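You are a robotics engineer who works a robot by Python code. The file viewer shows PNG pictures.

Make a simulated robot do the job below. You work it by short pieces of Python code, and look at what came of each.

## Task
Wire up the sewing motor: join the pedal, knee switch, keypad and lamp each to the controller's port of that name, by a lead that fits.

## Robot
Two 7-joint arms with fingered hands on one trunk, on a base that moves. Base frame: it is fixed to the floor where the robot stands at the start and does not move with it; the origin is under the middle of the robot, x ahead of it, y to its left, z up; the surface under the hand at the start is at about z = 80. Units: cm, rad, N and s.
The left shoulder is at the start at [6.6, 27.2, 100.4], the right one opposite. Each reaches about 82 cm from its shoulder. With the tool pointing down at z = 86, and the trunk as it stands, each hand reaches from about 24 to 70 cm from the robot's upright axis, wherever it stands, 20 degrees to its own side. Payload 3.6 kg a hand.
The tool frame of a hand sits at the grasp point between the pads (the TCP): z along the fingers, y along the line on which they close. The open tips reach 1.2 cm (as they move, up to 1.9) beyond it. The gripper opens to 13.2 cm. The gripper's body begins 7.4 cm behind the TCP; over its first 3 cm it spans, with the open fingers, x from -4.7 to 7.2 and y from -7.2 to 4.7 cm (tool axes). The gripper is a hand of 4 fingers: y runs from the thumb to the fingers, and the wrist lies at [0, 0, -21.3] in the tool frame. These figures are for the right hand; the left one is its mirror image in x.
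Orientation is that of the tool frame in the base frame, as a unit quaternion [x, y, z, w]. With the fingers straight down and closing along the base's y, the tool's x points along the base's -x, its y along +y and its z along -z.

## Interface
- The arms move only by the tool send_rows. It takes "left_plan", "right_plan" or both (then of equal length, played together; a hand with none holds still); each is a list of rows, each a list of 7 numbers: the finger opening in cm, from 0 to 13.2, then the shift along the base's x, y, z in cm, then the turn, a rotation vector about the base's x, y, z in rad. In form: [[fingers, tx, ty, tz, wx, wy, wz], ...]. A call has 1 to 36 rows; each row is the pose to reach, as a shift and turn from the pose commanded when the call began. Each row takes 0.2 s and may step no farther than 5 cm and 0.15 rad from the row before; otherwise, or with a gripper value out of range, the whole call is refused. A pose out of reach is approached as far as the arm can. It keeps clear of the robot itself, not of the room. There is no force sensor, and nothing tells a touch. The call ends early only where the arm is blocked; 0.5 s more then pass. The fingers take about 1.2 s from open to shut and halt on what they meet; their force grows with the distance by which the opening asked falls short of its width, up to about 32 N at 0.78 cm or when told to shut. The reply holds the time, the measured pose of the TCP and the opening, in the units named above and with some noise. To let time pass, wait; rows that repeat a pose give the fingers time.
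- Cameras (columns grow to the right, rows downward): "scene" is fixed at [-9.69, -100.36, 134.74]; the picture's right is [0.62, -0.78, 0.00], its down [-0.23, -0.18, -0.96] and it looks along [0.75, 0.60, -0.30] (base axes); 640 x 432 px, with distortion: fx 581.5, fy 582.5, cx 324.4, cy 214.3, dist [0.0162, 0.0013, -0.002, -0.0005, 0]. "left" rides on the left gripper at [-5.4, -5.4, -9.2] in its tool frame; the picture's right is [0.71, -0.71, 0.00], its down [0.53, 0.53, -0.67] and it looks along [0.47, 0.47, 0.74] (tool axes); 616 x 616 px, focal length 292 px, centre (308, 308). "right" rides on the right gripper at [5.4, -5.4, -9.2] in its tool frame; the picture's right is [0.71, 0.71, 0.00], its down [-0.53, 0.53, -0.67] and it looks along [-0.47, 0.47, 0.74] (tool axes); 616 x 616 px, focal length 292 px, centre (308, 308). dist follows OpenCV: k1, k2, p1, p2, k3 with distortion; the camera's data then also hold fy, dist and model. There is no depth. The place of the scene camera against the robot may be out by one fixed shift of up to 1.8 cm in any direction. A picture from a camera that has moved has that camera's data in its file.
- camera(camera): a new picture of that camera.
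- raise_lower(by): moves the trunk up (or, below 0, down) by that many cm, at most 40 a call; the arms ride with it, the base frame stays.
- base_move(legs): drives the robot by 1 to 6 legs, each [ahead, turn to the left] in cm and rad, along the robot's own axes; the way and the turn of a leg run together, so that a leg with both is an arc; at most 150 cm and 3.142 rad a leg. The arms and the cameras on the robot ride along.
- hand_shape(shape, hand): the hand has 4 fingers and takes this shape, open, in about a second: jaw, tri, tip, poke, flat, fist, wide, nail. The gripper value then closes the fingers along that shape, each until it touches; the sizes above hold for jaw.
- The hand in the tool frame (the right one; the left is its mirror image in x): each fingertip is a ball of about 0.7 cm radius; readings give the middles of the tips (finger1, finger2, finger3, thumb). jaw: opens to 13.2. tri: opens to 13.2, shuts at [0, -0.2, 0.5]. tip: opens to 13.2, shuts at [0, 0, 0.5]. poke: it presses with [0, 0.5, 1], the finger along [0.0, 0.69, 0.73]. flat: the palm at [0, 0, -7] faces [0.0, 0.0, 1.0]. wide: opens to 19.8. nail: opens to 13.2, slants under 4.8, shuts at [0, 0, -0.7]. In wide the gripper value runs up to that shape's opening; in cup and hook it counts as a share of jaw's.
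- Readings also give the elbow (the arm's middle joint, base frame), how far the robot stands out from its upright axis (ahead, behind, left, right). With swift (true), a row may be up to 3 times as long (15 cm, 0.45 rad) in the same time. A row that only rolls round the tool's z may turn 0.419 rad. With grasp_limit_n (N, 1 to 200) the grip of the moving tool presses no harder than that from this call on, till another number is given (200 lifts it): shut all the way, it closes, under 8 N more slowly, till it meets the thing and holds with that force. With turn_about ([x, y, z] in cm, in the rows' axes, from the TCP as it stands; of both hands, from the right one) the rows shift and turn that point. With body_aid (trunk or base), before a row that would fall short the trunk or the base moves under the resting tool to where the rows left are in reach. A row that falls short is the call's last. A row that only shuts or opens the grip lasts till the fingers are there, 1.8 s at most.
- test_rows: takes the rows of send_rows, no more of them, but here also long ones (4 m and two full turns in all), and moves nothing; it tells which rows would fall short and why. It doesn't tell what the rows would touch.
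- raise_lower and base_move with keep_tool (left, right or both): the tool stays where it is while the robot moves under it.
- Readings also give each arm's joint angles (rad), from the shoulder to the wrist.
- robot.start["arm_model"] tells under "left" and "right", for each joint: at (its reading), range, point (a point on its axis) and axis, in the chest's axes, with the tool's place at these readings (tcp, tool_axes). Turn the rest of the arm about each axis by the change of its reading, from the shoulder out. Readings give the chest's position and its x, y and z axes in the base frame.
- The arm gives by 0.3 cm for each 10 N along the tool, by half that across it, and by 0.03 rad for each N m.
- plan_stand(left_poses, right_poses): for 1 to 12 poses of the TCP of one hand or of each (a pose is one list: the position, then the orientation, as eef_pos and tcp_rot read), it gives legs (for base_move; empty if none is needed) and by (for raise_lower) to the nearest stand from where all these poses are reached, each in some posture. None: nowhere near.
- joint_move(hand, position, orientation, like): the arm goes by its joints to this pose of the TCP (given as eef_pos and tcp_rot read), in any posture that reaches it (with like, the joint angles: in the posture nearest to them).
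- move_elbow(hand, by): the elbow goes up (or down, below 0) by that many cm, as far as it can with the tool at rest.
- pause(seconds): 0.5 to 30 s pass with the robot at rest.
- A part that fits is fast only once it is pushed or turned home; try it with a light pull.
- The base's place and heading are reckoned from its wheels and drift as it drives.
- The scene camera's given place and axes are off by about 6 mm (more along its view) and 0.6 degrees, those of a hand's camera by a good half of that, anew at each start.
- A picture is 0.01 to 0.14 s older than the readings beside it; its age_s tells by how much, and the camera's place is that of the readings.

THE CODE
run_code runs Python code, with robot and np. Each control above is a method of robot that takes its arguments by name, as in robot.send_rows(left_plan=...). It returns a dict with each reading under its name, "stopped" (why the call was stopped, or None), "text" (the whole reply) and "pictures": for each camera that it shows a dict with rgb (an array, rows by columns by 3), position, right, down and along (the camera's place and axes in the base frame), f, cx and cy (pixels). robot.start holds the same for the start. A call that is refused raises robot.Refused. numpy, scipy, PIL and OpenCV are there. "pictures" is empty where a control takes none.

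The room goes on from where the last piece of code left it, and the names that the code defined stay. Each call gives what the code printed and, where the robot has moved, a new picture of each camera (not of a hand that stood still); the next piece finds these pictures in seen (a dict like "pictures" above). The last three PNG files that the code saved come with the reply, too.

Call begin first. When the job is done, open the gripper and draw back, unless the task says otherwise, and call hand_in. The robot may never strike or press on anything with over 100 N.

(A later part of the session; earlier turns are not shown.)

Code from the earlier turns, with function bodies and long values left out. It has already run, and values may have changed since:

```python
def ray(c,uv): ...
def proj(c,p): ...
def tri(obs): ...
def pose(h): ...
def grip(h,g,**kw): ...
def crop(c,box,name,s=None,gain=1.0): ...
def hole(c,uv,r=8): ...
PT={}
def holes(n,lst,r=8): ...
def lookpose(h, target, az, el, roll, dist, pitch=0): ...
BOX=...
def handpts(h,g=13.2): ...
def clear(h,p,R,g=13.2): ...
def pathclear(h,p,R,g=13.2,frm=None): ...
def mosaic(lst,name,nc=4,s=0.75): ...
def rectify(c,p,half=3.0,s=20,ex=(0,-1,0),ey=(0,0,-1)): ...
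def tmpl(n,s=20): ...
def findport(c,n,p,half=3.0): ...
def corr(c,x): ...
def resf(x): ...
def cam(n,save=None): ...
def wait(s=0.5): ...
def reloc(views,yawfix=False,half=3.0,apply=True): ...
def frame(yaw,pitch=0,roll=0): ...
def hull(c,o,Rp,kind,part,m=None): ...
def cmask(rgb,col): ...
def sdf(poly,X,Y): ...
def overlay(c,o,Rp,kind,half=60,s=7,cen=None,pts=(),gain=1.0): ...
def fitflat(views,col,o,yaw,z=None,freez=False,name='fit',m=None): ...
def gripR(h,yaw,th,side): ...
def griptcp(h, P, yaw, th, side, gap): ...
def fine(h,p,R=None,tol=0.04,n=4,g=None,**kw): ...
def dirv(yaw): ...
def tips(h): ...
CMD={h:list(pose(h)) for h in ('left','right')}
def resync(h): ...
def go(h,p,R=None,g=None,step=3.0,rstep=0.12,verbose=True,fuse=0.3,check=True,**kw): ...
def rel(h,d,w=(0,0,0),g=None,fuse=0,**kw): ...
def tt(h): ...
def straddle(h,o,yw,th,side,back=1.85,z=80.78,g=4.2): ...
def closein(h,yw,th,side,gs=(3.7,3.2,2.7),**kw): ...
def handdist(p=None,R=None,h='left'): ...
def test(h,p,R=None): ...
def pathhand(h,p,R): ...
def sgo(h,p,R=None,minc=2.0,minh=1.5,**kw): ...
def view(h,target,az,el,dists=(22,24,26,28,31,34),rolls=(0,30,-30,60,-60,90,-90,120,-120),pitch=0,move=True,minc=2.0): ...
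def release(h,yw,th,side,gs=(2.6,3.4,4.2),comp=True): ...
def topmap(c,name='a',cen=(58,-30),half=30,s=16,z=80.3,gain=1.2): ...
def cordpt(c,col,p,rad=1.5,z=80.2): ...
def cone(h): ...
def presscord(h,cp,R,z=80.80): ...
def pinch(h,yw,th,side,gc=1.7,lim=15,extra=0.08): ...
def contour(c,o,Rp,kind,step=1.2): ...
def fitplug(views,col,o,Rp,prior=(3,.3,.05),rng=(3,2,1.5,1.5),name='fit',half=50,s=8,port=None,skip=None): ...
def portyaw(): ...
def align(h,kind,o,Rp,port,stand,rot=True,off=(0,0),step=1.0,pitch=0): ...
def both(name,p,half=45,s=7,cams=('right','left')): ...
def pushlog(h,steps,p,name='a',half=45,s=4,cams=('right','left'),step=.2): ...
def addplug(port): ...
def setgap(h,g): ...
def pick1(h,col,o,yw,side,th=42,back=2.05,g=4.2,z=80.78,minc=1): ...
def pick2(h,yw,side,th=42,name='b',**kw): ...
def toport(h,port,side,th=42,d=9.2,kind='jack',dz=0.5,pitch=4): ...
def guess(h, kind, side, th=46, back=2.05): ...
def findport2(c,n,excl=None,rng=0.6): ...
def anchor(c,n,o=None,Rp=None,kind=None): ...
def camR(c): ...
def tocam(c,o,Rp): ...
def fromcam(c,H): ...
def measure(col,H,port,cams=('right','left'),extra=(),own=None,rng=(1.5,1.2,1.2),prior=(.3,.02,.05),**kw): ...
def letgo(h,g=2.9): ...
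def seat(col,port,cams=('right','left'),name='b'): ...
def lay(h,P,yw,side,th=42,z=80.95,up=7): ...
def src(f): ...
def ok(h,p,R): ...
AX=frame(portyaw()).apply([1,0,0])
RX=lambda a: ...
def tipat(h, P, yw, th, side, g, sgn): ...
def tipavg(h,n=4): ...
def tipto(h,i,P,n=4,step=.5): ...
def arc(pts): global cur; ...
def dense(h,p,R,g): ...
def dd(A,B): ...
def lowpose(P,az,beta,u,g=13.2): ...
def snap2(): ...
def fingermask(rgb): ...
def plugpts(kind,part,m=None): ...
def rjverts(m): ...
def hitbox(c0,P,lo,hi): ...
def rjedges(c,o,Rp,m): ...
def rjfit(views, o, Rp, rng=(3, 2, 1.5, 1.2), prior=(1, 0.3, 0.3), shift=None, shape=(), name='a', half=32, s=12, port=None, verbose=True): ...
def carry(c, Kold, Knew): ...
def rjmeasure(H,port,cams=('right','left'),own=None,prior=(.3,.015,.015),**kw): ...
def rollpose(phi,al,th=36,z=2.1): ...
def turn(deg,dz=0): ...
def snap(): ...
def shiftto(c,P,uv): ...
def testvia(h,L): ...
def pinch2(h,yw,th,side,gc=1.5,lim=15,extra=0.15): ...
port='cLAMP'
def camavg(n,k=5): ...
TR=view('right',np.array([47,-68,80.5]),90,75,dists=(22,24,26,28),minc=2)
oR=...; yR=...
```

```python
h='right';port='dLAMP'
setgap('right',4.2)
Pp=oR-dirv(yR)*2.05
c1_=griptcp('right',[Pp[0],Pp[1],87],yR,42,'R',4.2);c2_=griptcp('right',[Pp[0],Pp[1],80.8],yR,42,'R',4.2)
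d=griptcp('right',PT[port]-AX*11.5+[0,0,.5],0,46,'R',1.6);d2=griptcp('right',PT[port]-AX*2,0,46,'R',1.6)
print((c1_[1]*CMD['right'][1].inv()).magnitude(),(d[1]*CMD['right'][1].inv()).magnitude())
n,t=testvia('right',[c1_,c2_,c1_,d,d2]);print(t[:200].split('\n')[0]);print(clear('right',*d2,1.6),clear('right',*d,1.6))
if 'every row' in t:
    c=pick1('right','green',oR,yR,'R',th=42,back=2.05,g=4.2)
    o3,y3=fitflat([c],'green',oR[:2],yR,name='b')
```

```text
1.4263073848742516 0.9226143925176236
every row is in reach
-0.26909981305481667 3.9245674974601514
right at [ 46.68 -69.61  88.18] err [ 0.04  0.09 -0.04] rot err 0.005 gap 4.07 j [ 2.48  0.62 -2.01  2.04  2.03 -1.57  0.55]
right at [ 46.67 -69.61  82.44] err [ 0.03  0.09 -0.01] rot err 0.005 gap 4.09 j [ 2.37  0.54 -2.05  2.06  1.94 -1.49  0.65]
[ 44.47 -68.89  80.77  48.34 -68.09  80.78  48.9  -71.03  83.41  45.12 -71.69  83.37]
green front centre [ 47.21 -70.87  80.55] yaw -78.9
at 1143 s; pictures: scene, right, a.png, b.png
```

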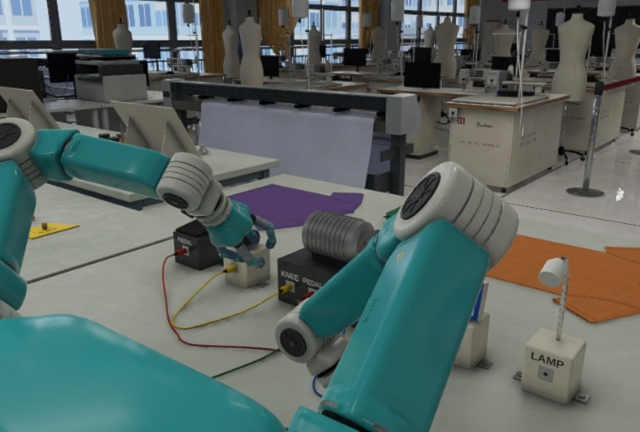

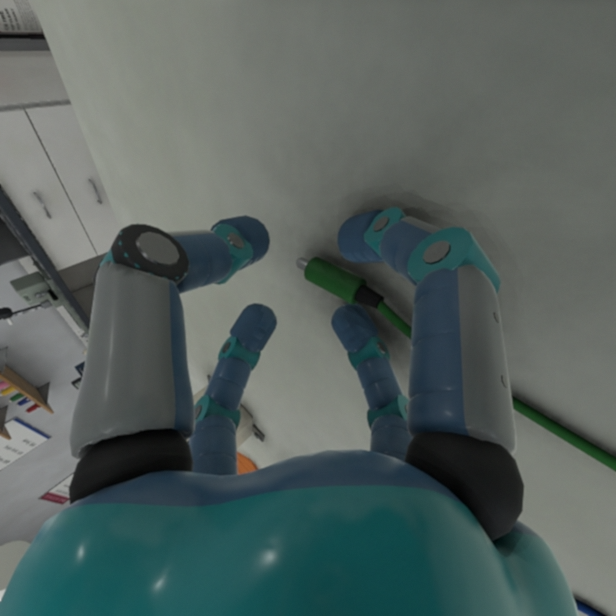

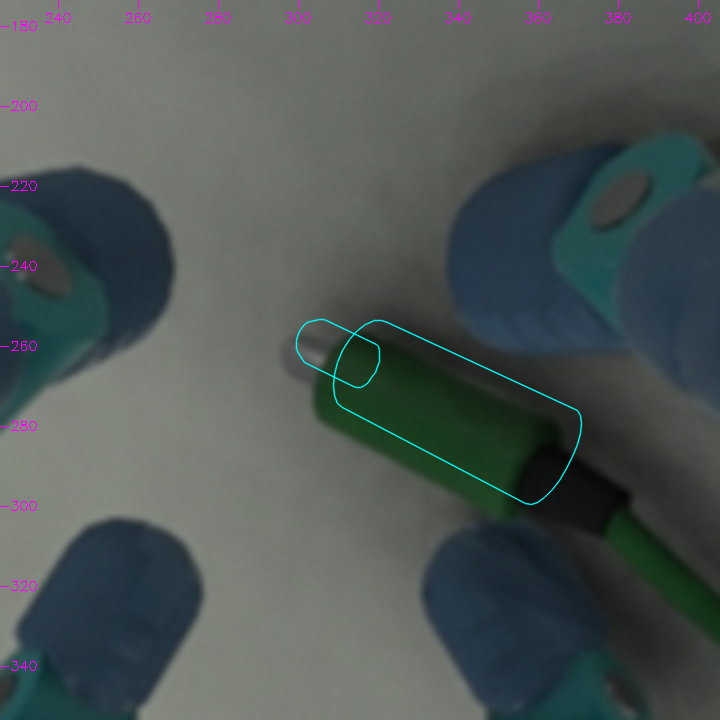

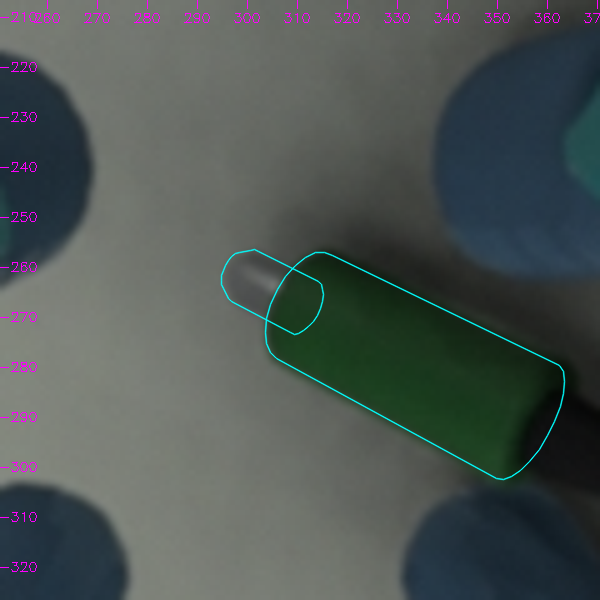

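```python
rel('right',[.2,-.1,-.03],verbose=False);print(tips('right').ravel())
pinch2('right',yR,42,'R');Cs=[cam('right')]
rel('right',[0,0,3],step=.8);print(tt('right'));Cs.append(cam('right'))
mosaic([crop(c,(205,190,415,360),None,4,1.4) for c in Cs],'b',2,1)
```

```text
[ 44.61 -68.98  80.62  48.39 -68.21  80.62  48.95 -71.15  83.25  45.16 -71.81  83.21]
3.7 [80.77 80.78 83.06 83.06]
3.2 [80.66 80.52 82.72 82.7 ]
2.7 [80.73 80.82 82.65 82.71]
pre [ 1.71  0.06  0.38  0.05  1.8   0.39 -1.99  0.02  0.5  -0.02 -2.02  0.47] [80.68 80.64 82.36 82.41]
shut [ 1.28 -0.03  0.33  0.02  1.29  0.4  -0.64 -0.02  0.49  0.05 -0.4   0.51] [80.87 80.78 81.64 81.48] 0.58
right at [ 46.58 -69.12  84.59] err [-0.12 -0.01 -0.04] rot err 0.007 gap 0.58 j [ 2.41  0.56 -2.03  2.04  1.99 -1.52  0.61]
[ 1.31 -0.02  0.39 -0.05  1.39  0.44 -0.69 -0.02  0.54 -0.03 -0.42  0.47]
at 1152 s; pictures: scene, right, b.png
```

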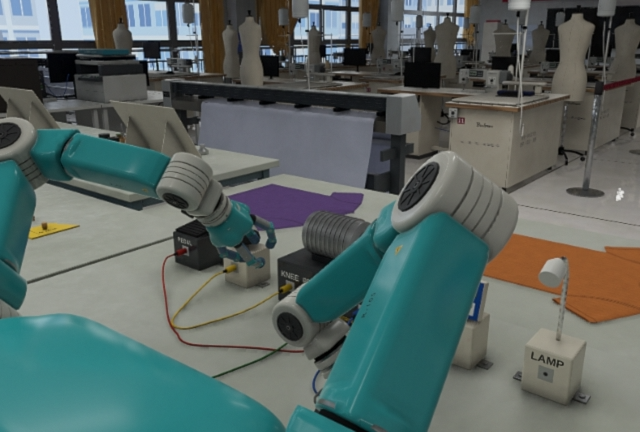

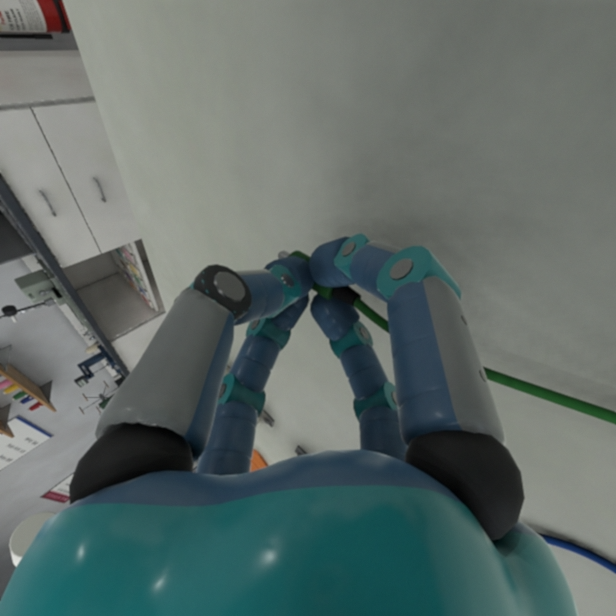

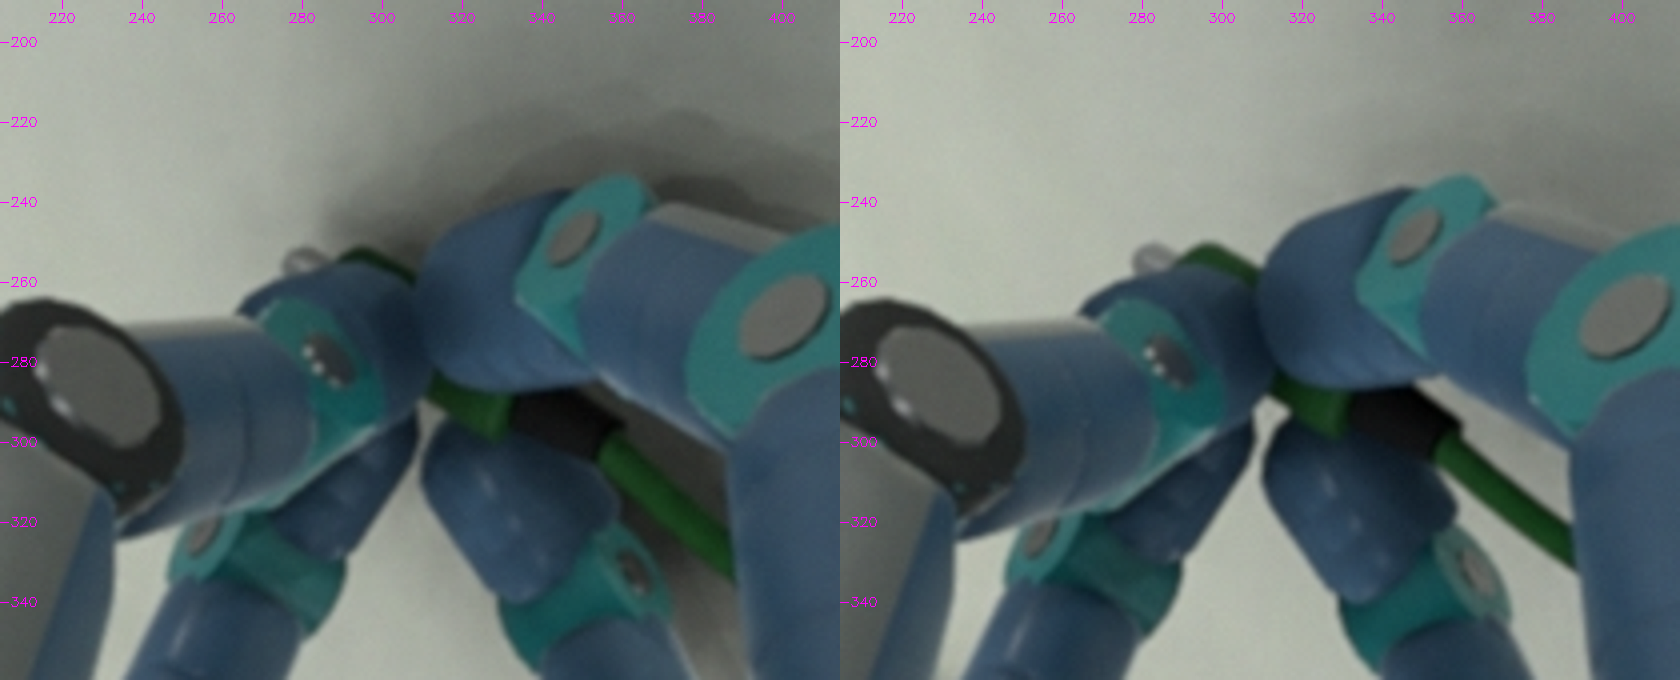

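```python
toport('right',port,'R',d=11.5,pitch=4);print(tt('right'))
setgap('left',13.2)
E1=view('left',PT[port]-AX*3.5,-62,18,dists=(22,24,26,28,31,34),minc=1.5)
K1=cam('right')
```

```text
right at [ 64.47 -78.34  85.9 ] err [ 0.05  0.02 -0.03] rot err 0.006 gap 0.57 j [ 2.25  1.3  -2.18  2.18  0.91 -0.87 -0.68]
[ 1.31 -0.02  0.39 -0.01  1.34  0.46 -0.69 -0.02  0.54 -0.03 -0.42  0.47]
view 26 -60 [ 65.44 -66.74  88.49]
at 1162 s; pictures: scene, right, left
```

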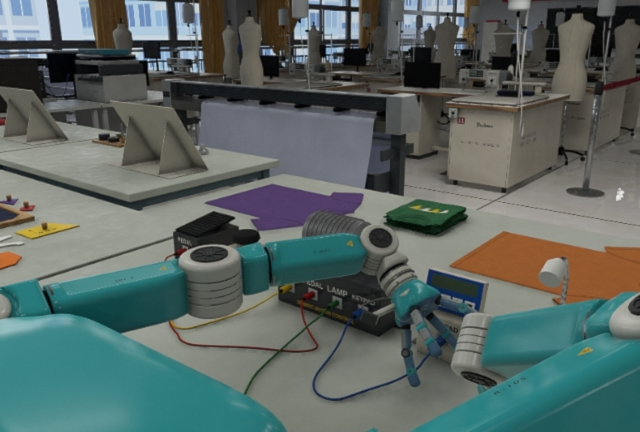

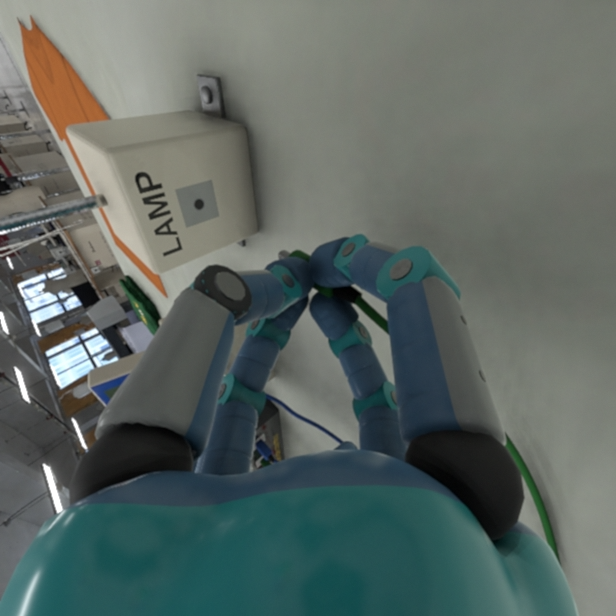

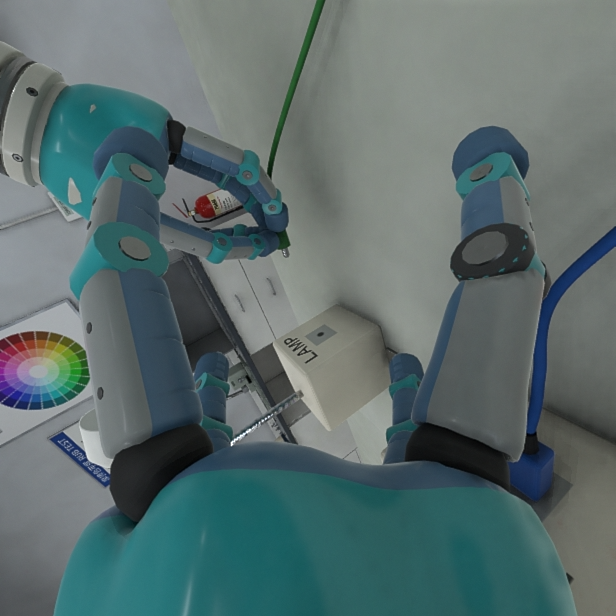

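```python
Ka=anchor(K1,port);Ea=anchor(E1,port)
o,Rp=guess('right','barrel','R',46,back=2.1);print(o,Rp.as_euler('ZYX',degrees=True))
mosaic([overlay(c,o,Rp,'barrel',half=40,s=9,gain=1.5) for c in (Ka,Ea)],'a',2,1)
o,Rp=fitplug([Ka,Ea],'green',o,Rp,rng=(3,2,1.5,1.2),port=port,prior=(3,.15,.05),half=40,s=9)
```

```text
anchor right 0.99 [ 0.07 -0.24 -0.07]; anchor left 0.98 [-0.02 -0.01 -0.01]; [ 66.18 -78.37  84.69] [-0.4   0.07 -0.01]
plug front [ 66.22 -78.25  84.71] tip [ 67.17 -78.33  84.76] yaw -4.7 pitch 2.6 roll 0.1 rms 0.27 [{'body': 0, 'pin': 7}, {'body': 19, 'pin': 25}]
tip - port [-8.4   0.12  0.41]
at 1162 s; pictures: a.png, fit.png
```

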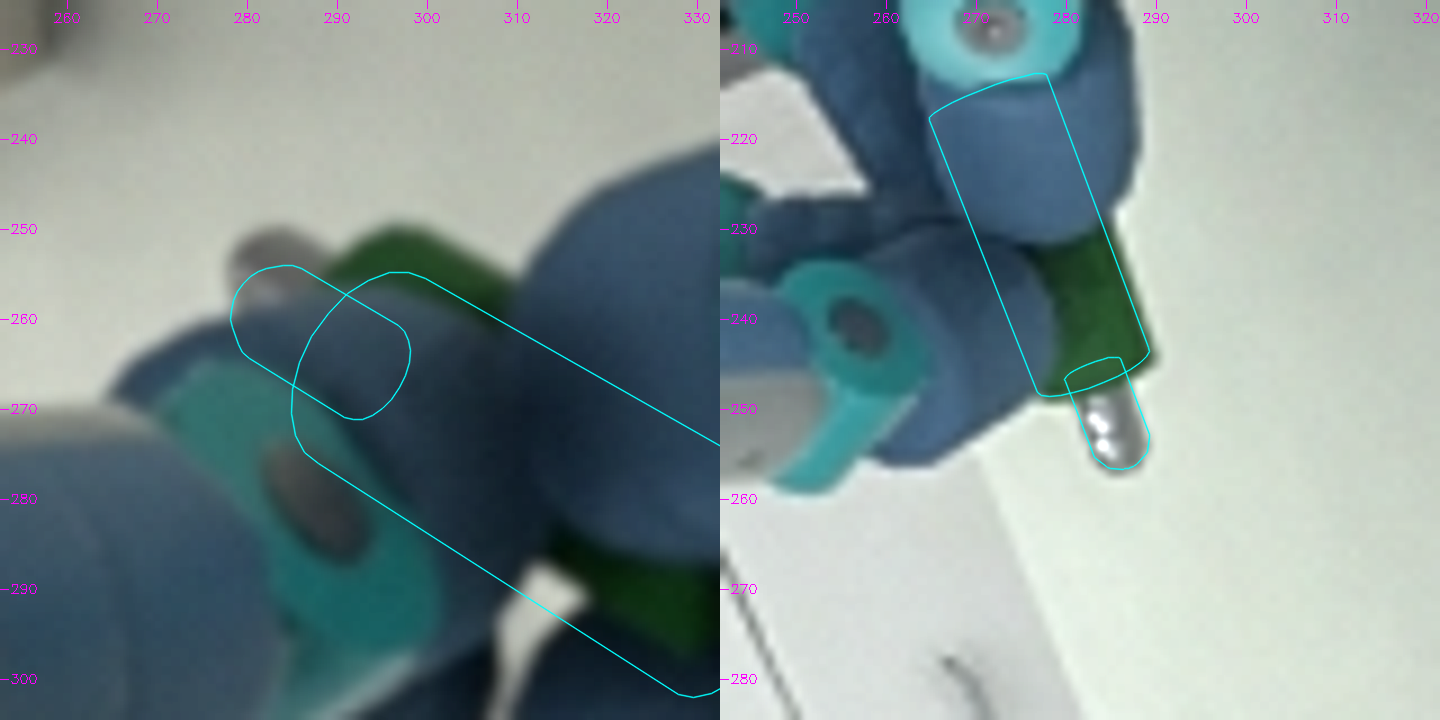

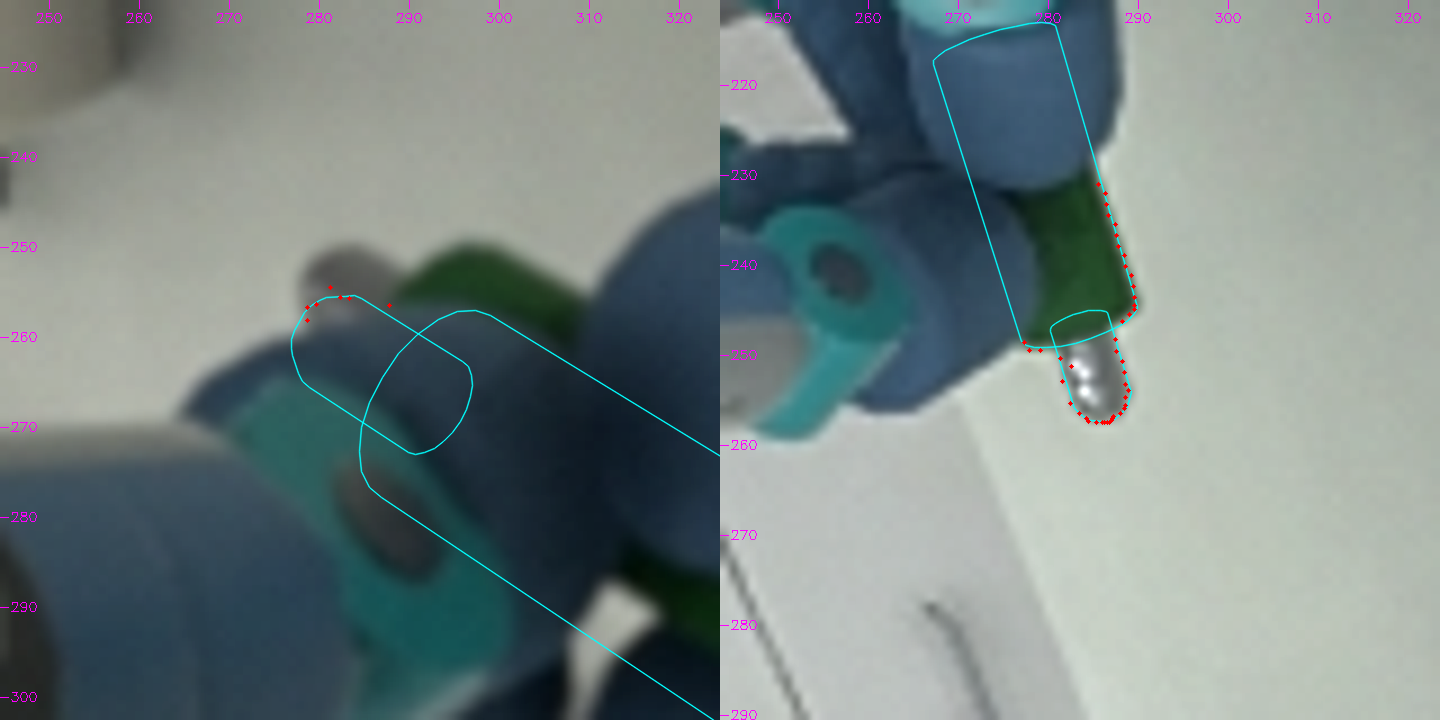

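```python
o0,Rp0=guess('right','barrel','R',46,back=2.1)
uvK=proj(Ka,o0)+[0,-4.8];uvE=proj(Ea,o0)+[.6,.6]
r=tri([(Ka,uvK),(Ea,uvE)]);print(r)
o,Rp=fitplug([Ka,Ea],'green',r[0],Rp0,rng=(2,1.5,1.2),port=port,prior=(3,.15,.05),half=40,s=9)
```

```text
(array([ 66.29, -78.54,  84.59]), [array([-0.14, -0.01]), array([ 0.03, -0.07])])
plug front [ 66.29 -78.53  84.6 ] tip [ 67.24 -78.55  84.63] yaw -1.5 pitch 2.1 roll 0.0 rms 0.41 [{'body': 19, 'pin': 20}, {'body': 18, 'pin': 25}]
tip - port [-8.33 -0.1   0.28]
at 1162 s; pictures: fit.png
```

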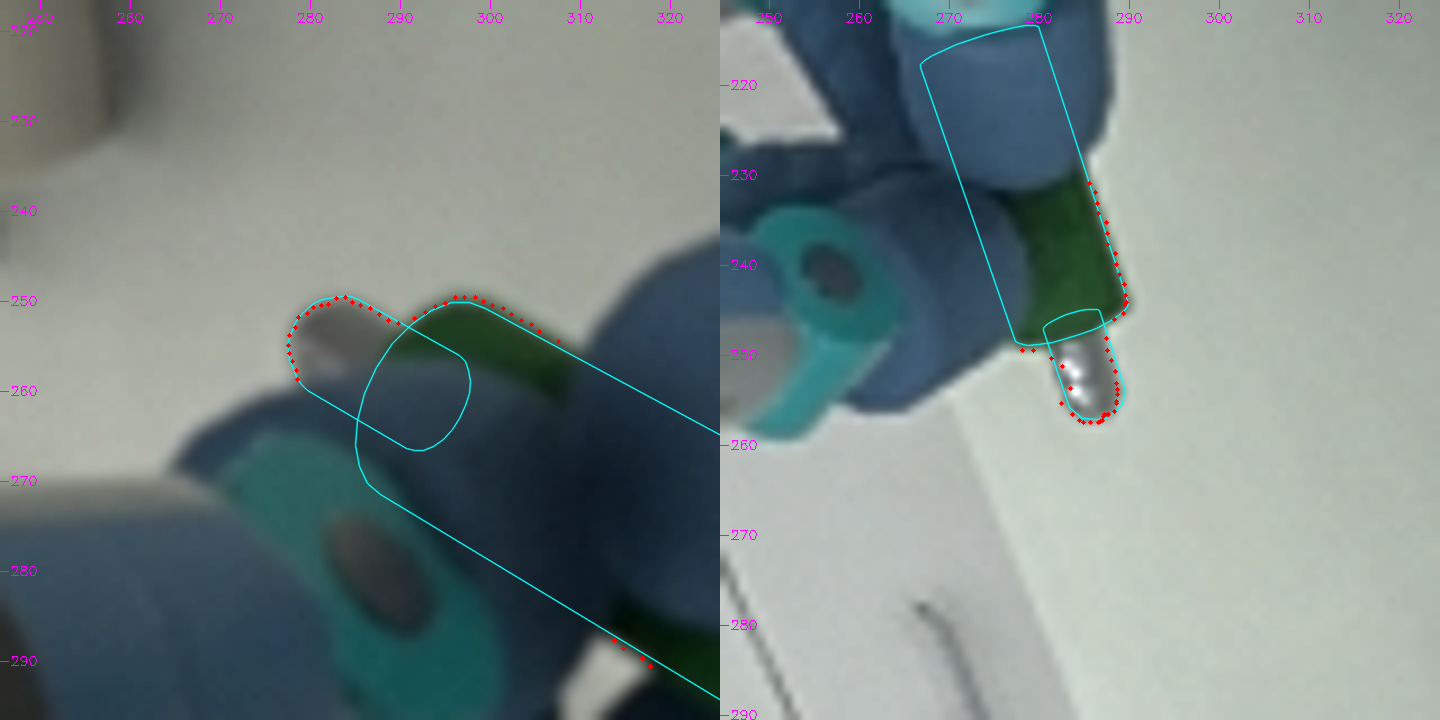

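```python
pe=CMD['right'][0]+(PT[port]-o);Re=CMD['right'][1]
A=dense('right',pe,Re,1.0);lo,hi=map(np.array,BOX[4])
dl=np.linalg.norm(A[:,:3]-np.clip(A[:,:3],lo,hi),axis=1)-A[:,3];print('lamp head',dl.min(),A[dl.argmin()])
B=dense('left',*CMD['left'],13.2)
for t in (0,.25,.5,.75,1): print(t,dd(dense('right',CMD['right'][0]+(pe-CMD['right'][0])*t,Re,1.0),B))
# release path
for dlt in ([-1,0,.25],[-1.7,0,.75],[-2.7,0,3.75],[-6.7,0,5.75]):
    A=dense('right',pe+dlt,Re,3.5);dl=np.linalg.norm(A[:,:3]-np.clip(A[:,:3],lo,hi),axis=1)-A[:,3];print(dlt,round(dl.min(),2),dd(A,B))
cs=cam('scene');pts=[[x,y,z] for x in (lo[0],hi[0]) for y in (lo[1],hi[1]) for z in (lo[2],hi[2])]
mosaic([overlay(cs,np.array([76,-79,96.]),None,None,half=50,s=7,pts=np.array(pts)),overlay(Ea,np.array([76,-79,96.]),None,None,half=88,s=4,pts=np.array(pts))],'a',2,1)
```

```text
lamp head 0.4952492734450509 [ 66.53 -78.22  92.63   4.8 ]
0 (np.float64(5.3), 29, 12)
0.25 (np.float64(4.08), 31, 12)
0.5 (np.float64(3.16), 33, 12)
0.75 (np.float64(2.59), 35, 12)
1 (np.float64(1.71), 48, 12)
[-1, 0, 0.25] 1.23 (np.float64(2.02), 48, 12)
[-1.7, 0, 0.75] 1.29 (np.float64(2.3), 48, 12)
[-2.7, 0, 3.75] -0.2 (np.float64(2.67), 32, 12)
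[-6.7, 0, 5.75] 2.77 (np.float64(3.05), 28, 12)
Traceback (most recent call last):
  File "code207", line 10, in <module>
    mosaic([overlay(cs,np.array([76,-79,96.]),None,None,half=50,s=7,pts=np.array(pts)),overlay(Ea,np.array([76,-79,96.]),None,None,half=88,s=4,pts=np.array(pts))],'a',2,1)
    ~~~~~~^^^^^^^^^^^^^^^^^^^^^^^^^^^^^^^^^^^^^^^^^^^^^^^^^^^^^^^^^^^^^^^^^^^^^^^^^^^^^^^^^^^^^^^^^^^^^^^^^^^^^^^^^^^^^^^^^^^^^^^^^^^^^^^^^^^^^^^^^^^^^^^^^^^^^^^^^^^^^^^^^
  File "code11", line 18, in mosaic
    Image.fromarray(np.vstack([np.hstack(ims[i:i+nc]) for i in range(0,len(ims),nc)])).save(name+'.png')
                               ~~~~~~~~~^^^^^^^^^^^^^
ValueError: all the input array dimensions except for the concatenation axis must match exactly, but along dimension 0, the array at index 0 has size 700 and the array at index 1 has size 704
at 1162 s; pictures: none, as the robot has not moved
```

```python
mosaic([overlay(cs,np.array([76,-79,96.]),None,None,half=50,s=7,pts=np.array(pts)),overlay(Ea,np.array([76,-79,96.]),None,None,half=87.5.__int__(),s=4,pts=np.array(pts))[:696].repeat(1,0)] if False else [overlay(cs,np.array([76,-79,96.]),None,None,half=50,s=7,pts=np.array(pts)),overlay(Ea,np.array([76,-79,96.]),None,None,half=70,s=5,pts=np.array(pts))],'a',2,1)
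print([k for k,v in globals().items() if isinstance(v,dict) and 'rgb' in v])
```

```text
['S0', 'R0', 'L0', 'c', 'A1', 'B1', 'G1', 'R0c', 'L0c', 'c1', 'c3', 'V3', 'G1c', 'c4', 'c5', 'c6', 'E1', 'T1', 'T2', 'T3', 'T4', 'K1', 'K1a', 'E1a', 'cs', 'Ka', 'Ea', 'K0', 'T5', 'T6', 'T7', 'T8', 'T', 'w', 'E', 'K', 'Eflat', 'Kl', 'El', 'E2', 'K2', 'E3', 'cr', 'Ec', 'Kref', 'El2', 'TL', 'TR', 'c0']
at 1162 s; pictures: a.png
```

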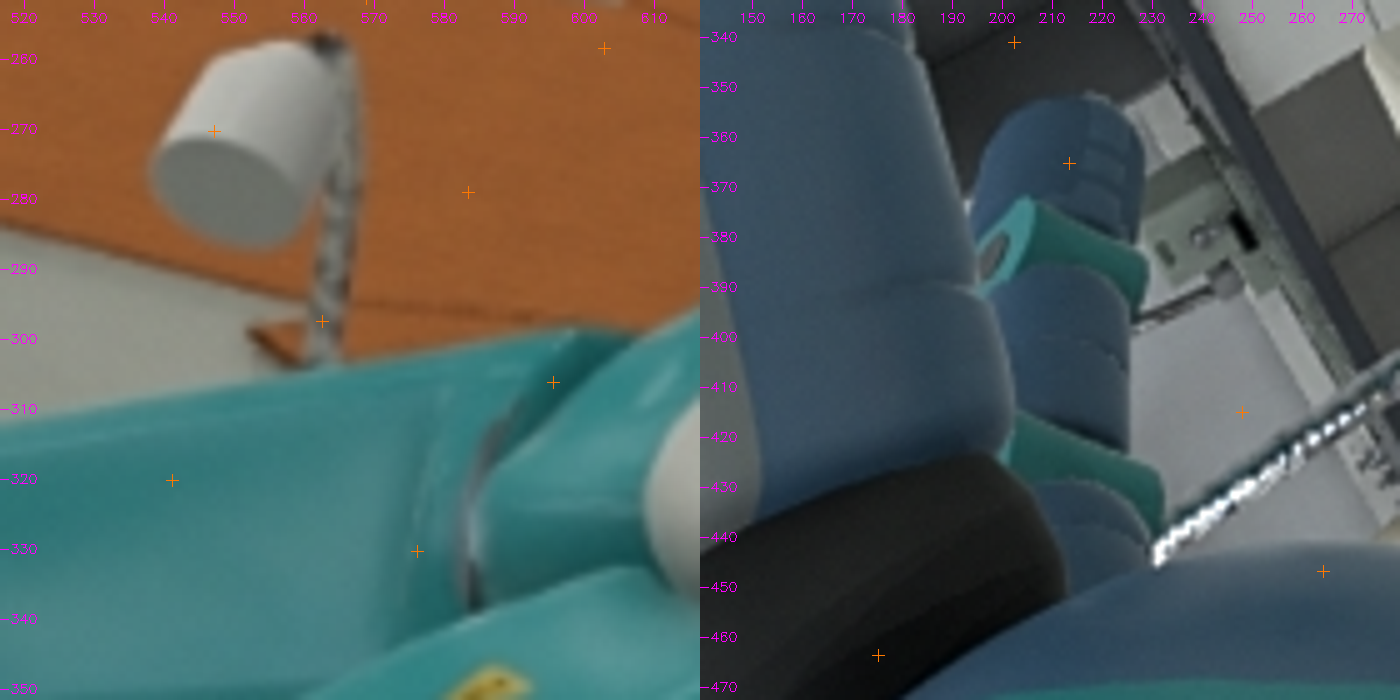

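```python
def ony(c,uv,y):
    oo,d=ray(c,uv);return oo+d*(y-oo[1])/d[1]
print(tri([(cs,(549,279)),(Ea,(86,436))]))
for uv in ((86,436),(90,458),(80,415)): print('L',ony(Ea,uv,-78.45))
print('pole',ony(Ea,(300,395),-78.45),ony(Ea,(232,442),-78.45))
print(proj(cs,PT['dLAMP']))
mosaic([crop(Ea,(50,380,150,480),None,6,1.2)],'a',1,1)
```

```text
(array([ 70.97, -76.82, 101.97]), [array([-2.58, -6.87]), array([ 12.77, -14.87])])
L [ 72.33 -78.45 103.89]
L [ 74.09 -78.45 104.71]
L [ 70.66 -78.45 103.24]
pole [ 80.53 -78.45  88.68] [ 80.56 -78.45  96.25]
[554.3  369.71]
at 1162 s; pictures: a.png
```

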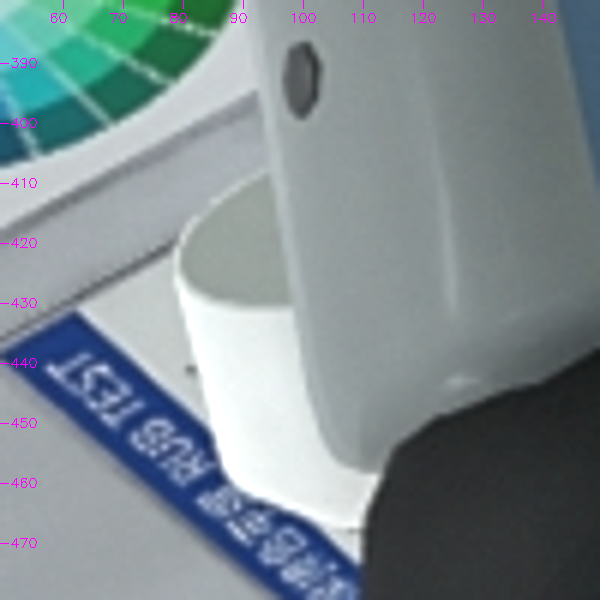

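```python
BOX[4]=([70,-81.5,99],[82,-75.5,107]);BOX.append(([79.5,-79.5,88],[81.5,-77.5,105]))
H=tocam(Ka,o,Rp)
o,Rp=align('right','barrel',o,Rp,port,0.9);wait(.5);print(tt('right'))
o,Rp,vs=measure('green',H,port,cams=('right','left'),own=K1,half=40,s=9)
```

```text
right at [ 71.9  -78.41  85.94] err [-0.02 -0.12  0.19] rot err 0.005 gap 0.62 j [ 2.18  1.15 -2.16  1.85  1.11 -0.71 -0.91]
[ 1.31 -0.02  0.39 -0.01  1.34  0.46 -0.69 -0.02  0.54 -0.03 -0.42  0.47]
anchor right 0.95 [ 0.16 -0.26 -0.04]; anchor left 0.97 [ 0.03  0.02 -0.01]; 
own camera alone: tip [-0.66  0.1  -0.01]
plug front [ 73.87 -78.41  84.4 ] tip [ 74.82 -78.41  84.4 ] yaw -0.4 pitch 0.2 roll -0.1 rms 0.37 [{'body': 22, 'pin': 20}, {'body': 9, 'pin': 20}]
tip - port [-0.75  0.04  0.05]
in port frame: tip [-0.75  0.03  0.05] front [-1.7   0.03  0.05]
at 1164 s; pictures: scene, right, fit.png, now.png
```

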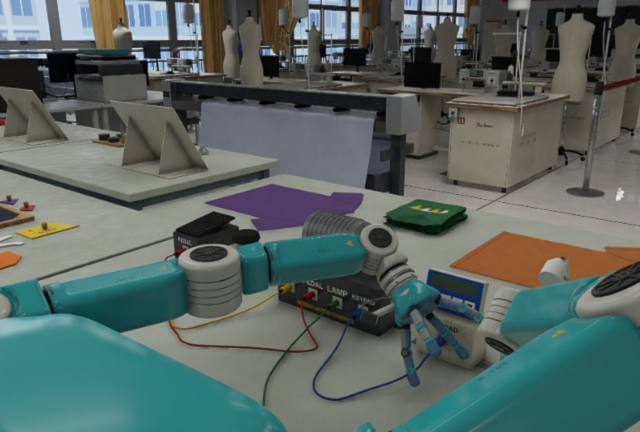

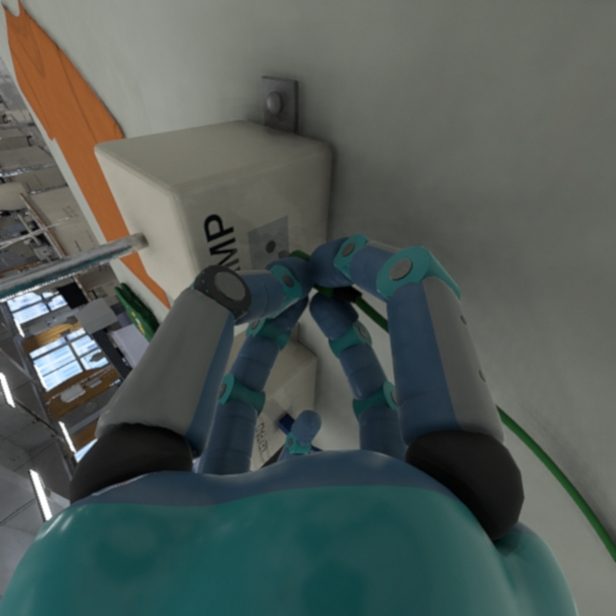

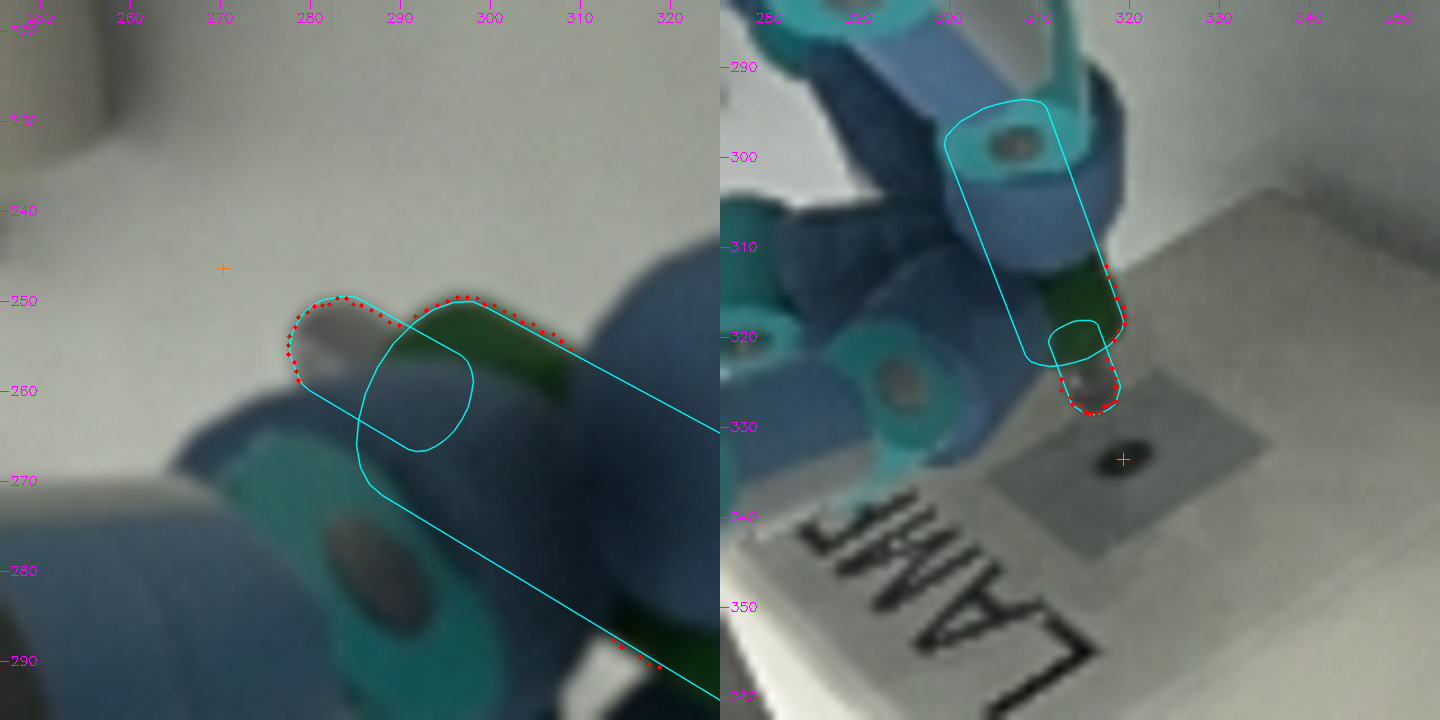

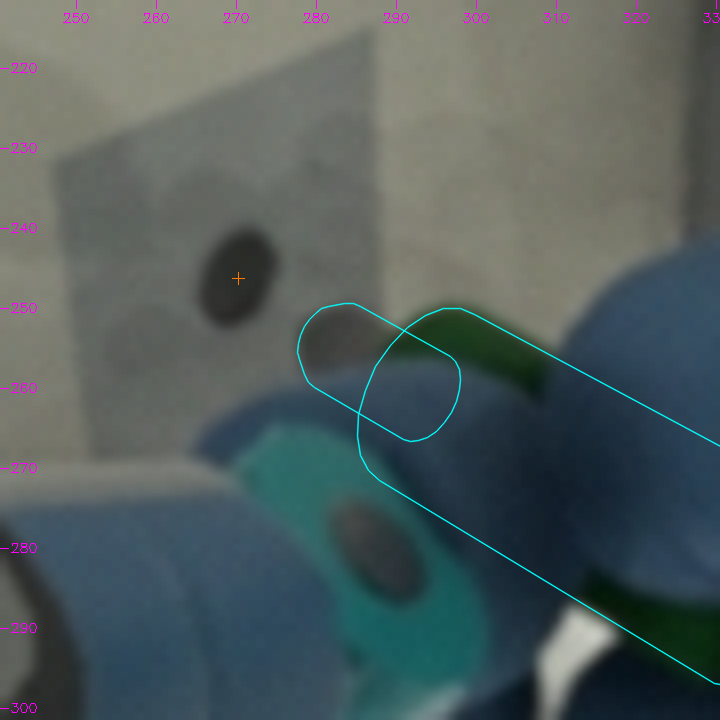

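```python
rel('right',AX*.58+[0,-0.03,-.05],step=.2,verbose=False);wait(.5);print(pose('right')[0]-CMD['right'][0])
o,Rp,vs=measure('green',H,port,cams=('right','left'),own=K1,half=40,s=9)
```

```text
[-0.04 -0.    0.09]
anchor right 0.89 [ 0.2  -0.24  0.02]; anchor left 0.92 [-0.01 -0.01  0.01]; 
own camera alone: tip [-0.07  0.08 -0.1 ]
plug front [ 74.49 -78.4   84.29] tip [ 75.44 -78.41  84.28] yaw -0.2 pitch -0.3 roll -0.2 rms 0.38 [{'body': 21, 'pin': 19}, {'body': 9, 'pin': 12}]
tip - port [-0.13  0.04 -0.07]
in port frame: tip [-0.13  0.04 -0.07] front [-1.08  0.04 -0.06]
at 1166 s; pictures: scene, right, fit.png, now.png
```

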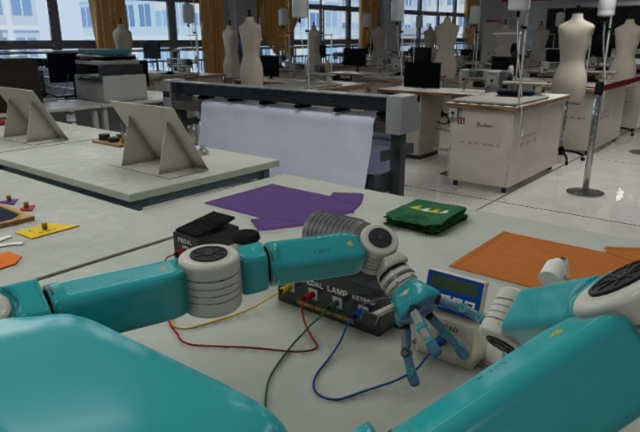

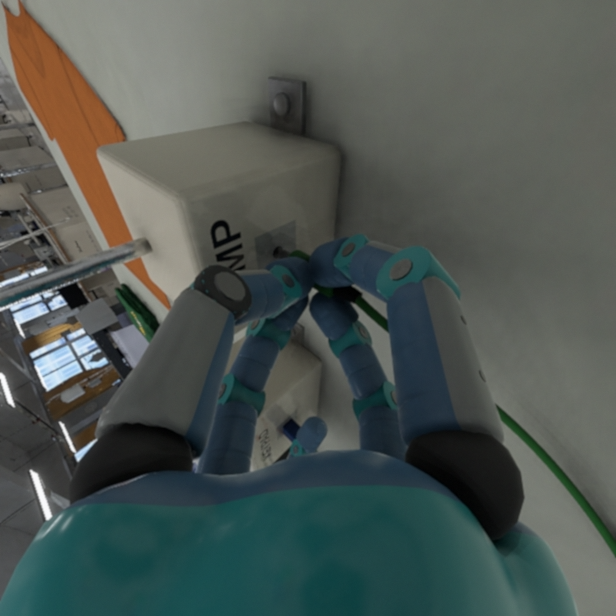

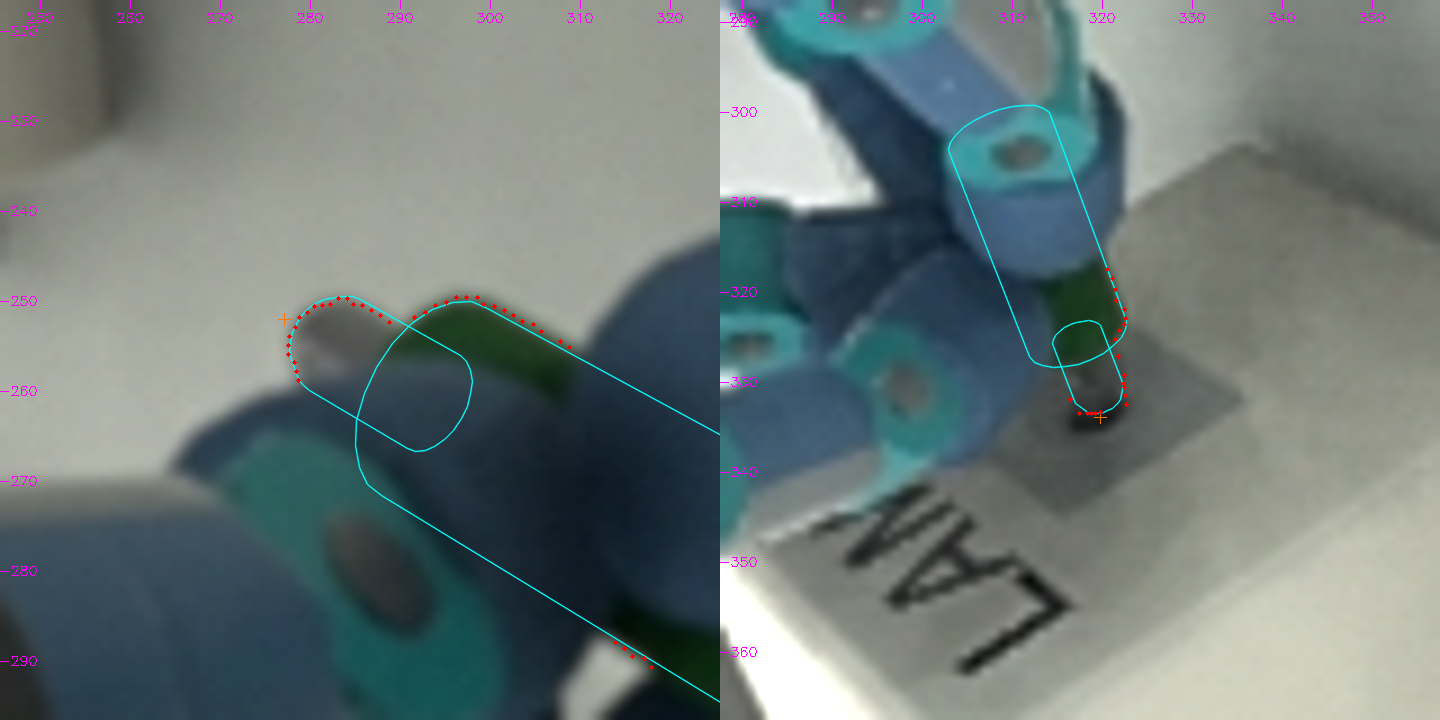

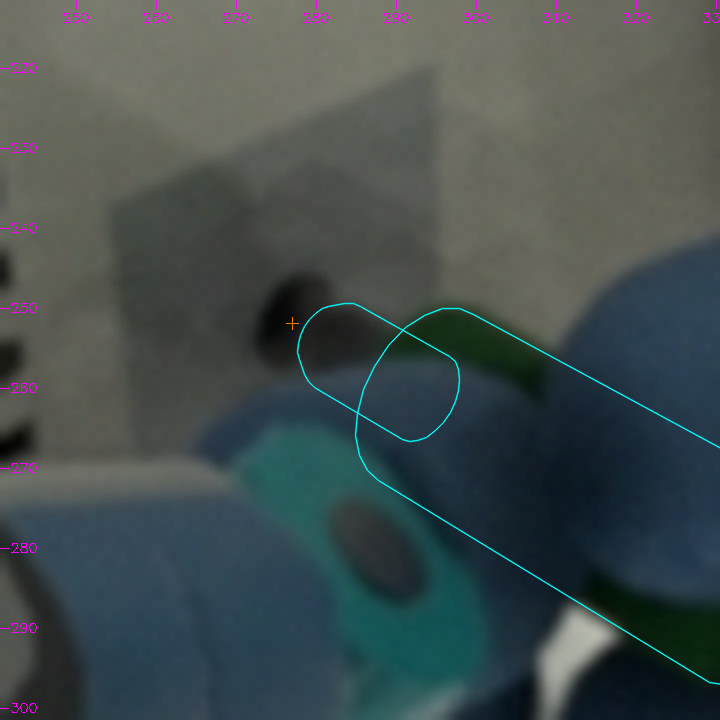

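```python
rel('right',[0,-.03,.06],verbose=False)
pushlog('right',[.4,.35,.35],PT[port]-AX*.7,cams=('right','left'),half=32,s=6)
```

```text
d 0.4 err [-0.26 -0.06 -0.04] rot [ 0.01  0.12 -0.27] [ 1.31 -0.02  0.39 -0.01  1.34  0.46 -0.69 -0.02  0.54  0.07 -0.27  0.43]
d 0.35 err [-0.31  0.04 -0.08] rot [ 0.01  0.12 -0.27] [ 1.31 -0.02  0.39 -0.01  1.34  0.46 -0.69 -0.02  0.54  0.02 -0.18  0.34]
d 0.35 err [-0.36 -0.06  0.01] rot [ 0.11  0.36 -0.23] [ 1.31 -0.02  0.39 -0.01  1.34  0.46 -0.69 -0.02  0.54  0.02 -0.18  0.34]
at 1170 s; pictures: scene, right, a.png
```

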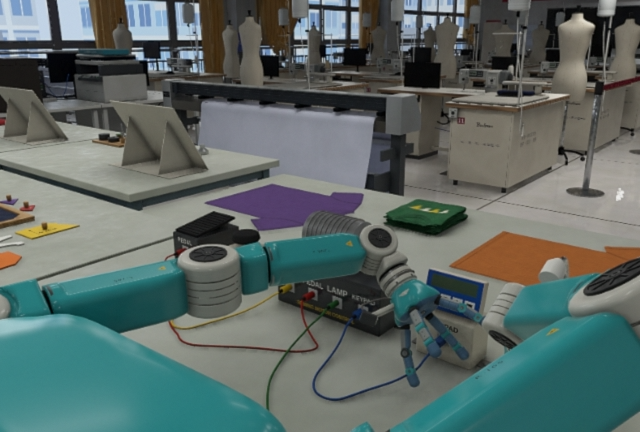

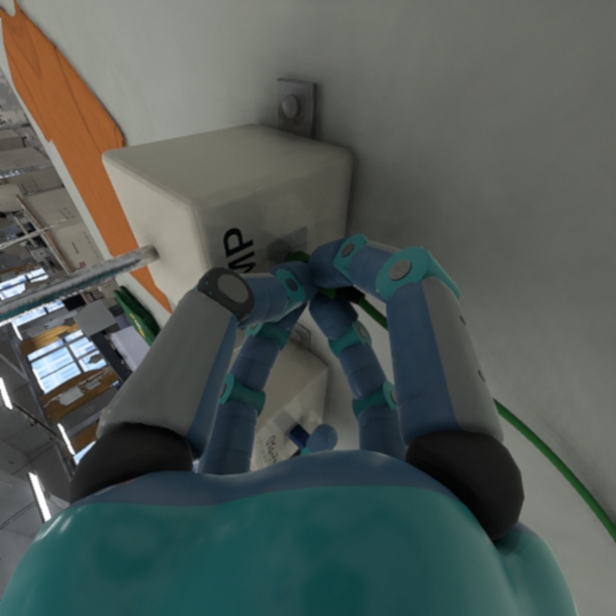

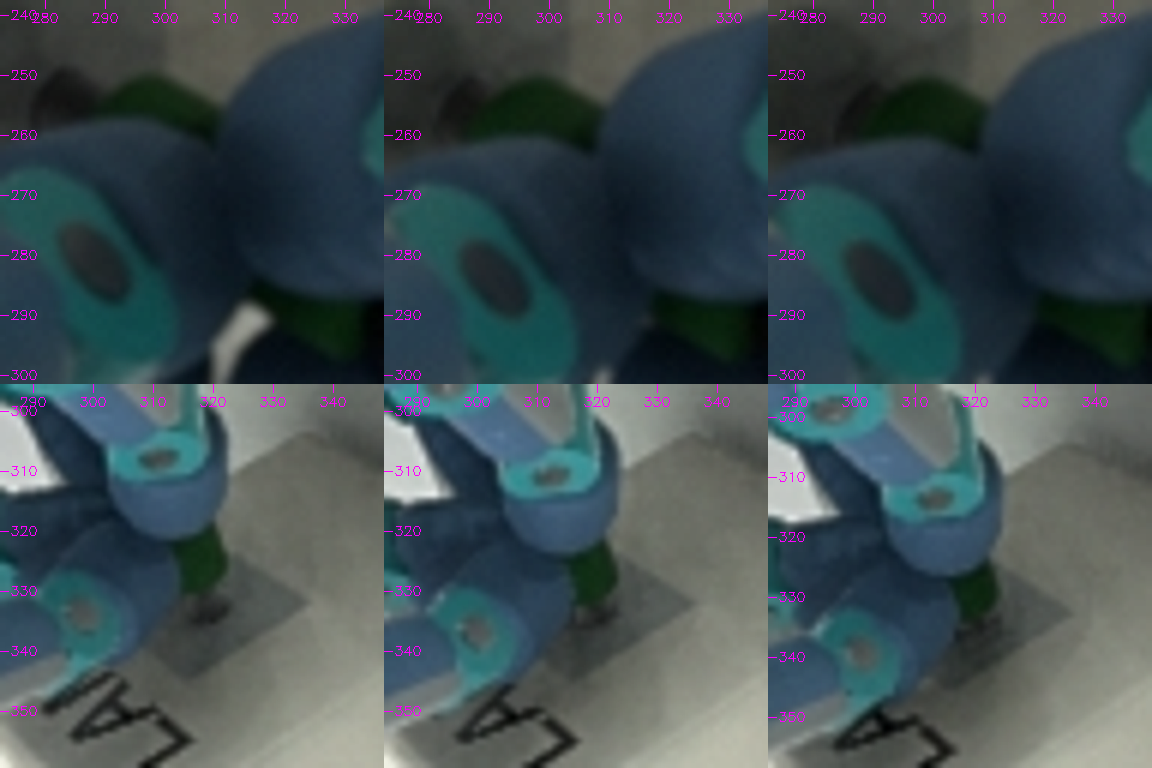

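```python
grip('right',0,grasp_limit_n=24);wait(.5)
pushlog('right',[.3,.25,.2],PT[port]-AX*.7,cams=('right','left'),half=32,s=6)
vs=seat('green',port,('right','left'))
```

```text
right gap 0.54 tips [[1.23, 0.03, 0.3], [-0.01, 1.34, 0.46], [-0.69, -0.02, 0.54], [-0.03, -0.12, 0.3]] None
d 0.3 err [-0.39  0.03  0.04] rot [-0.21  0.49 -0.16] [ 1.23  0.03  0.3  -0.01  1.34  0.46 -0.69 -0.02  0.54 -0.03 -0.12  0.3 ]
d 0.25 err [-0.48 -0.01  0.07] rot [-0.28  0.66 -0.19] [ 1.23  0.03  0.3  -0.01  1.34  0.46 -0.69 -0.02  0.54 -0.03 -0.12  0.3 ]
d 0.2 err [-0.66 -0.01  0.07] rot [-0.35  0.63 -0.5 ] [ 1.23  0.03  0.3  -0.01  1.34  0.46 -0.69 -0.02  0.54 -0.03 -0.12  0.3 ]
no anchor right 0
anchor left 0.87 [-0.04  0.03 -0.14];
at 1175 s; pictures: scene, right, a.png, b.png
```

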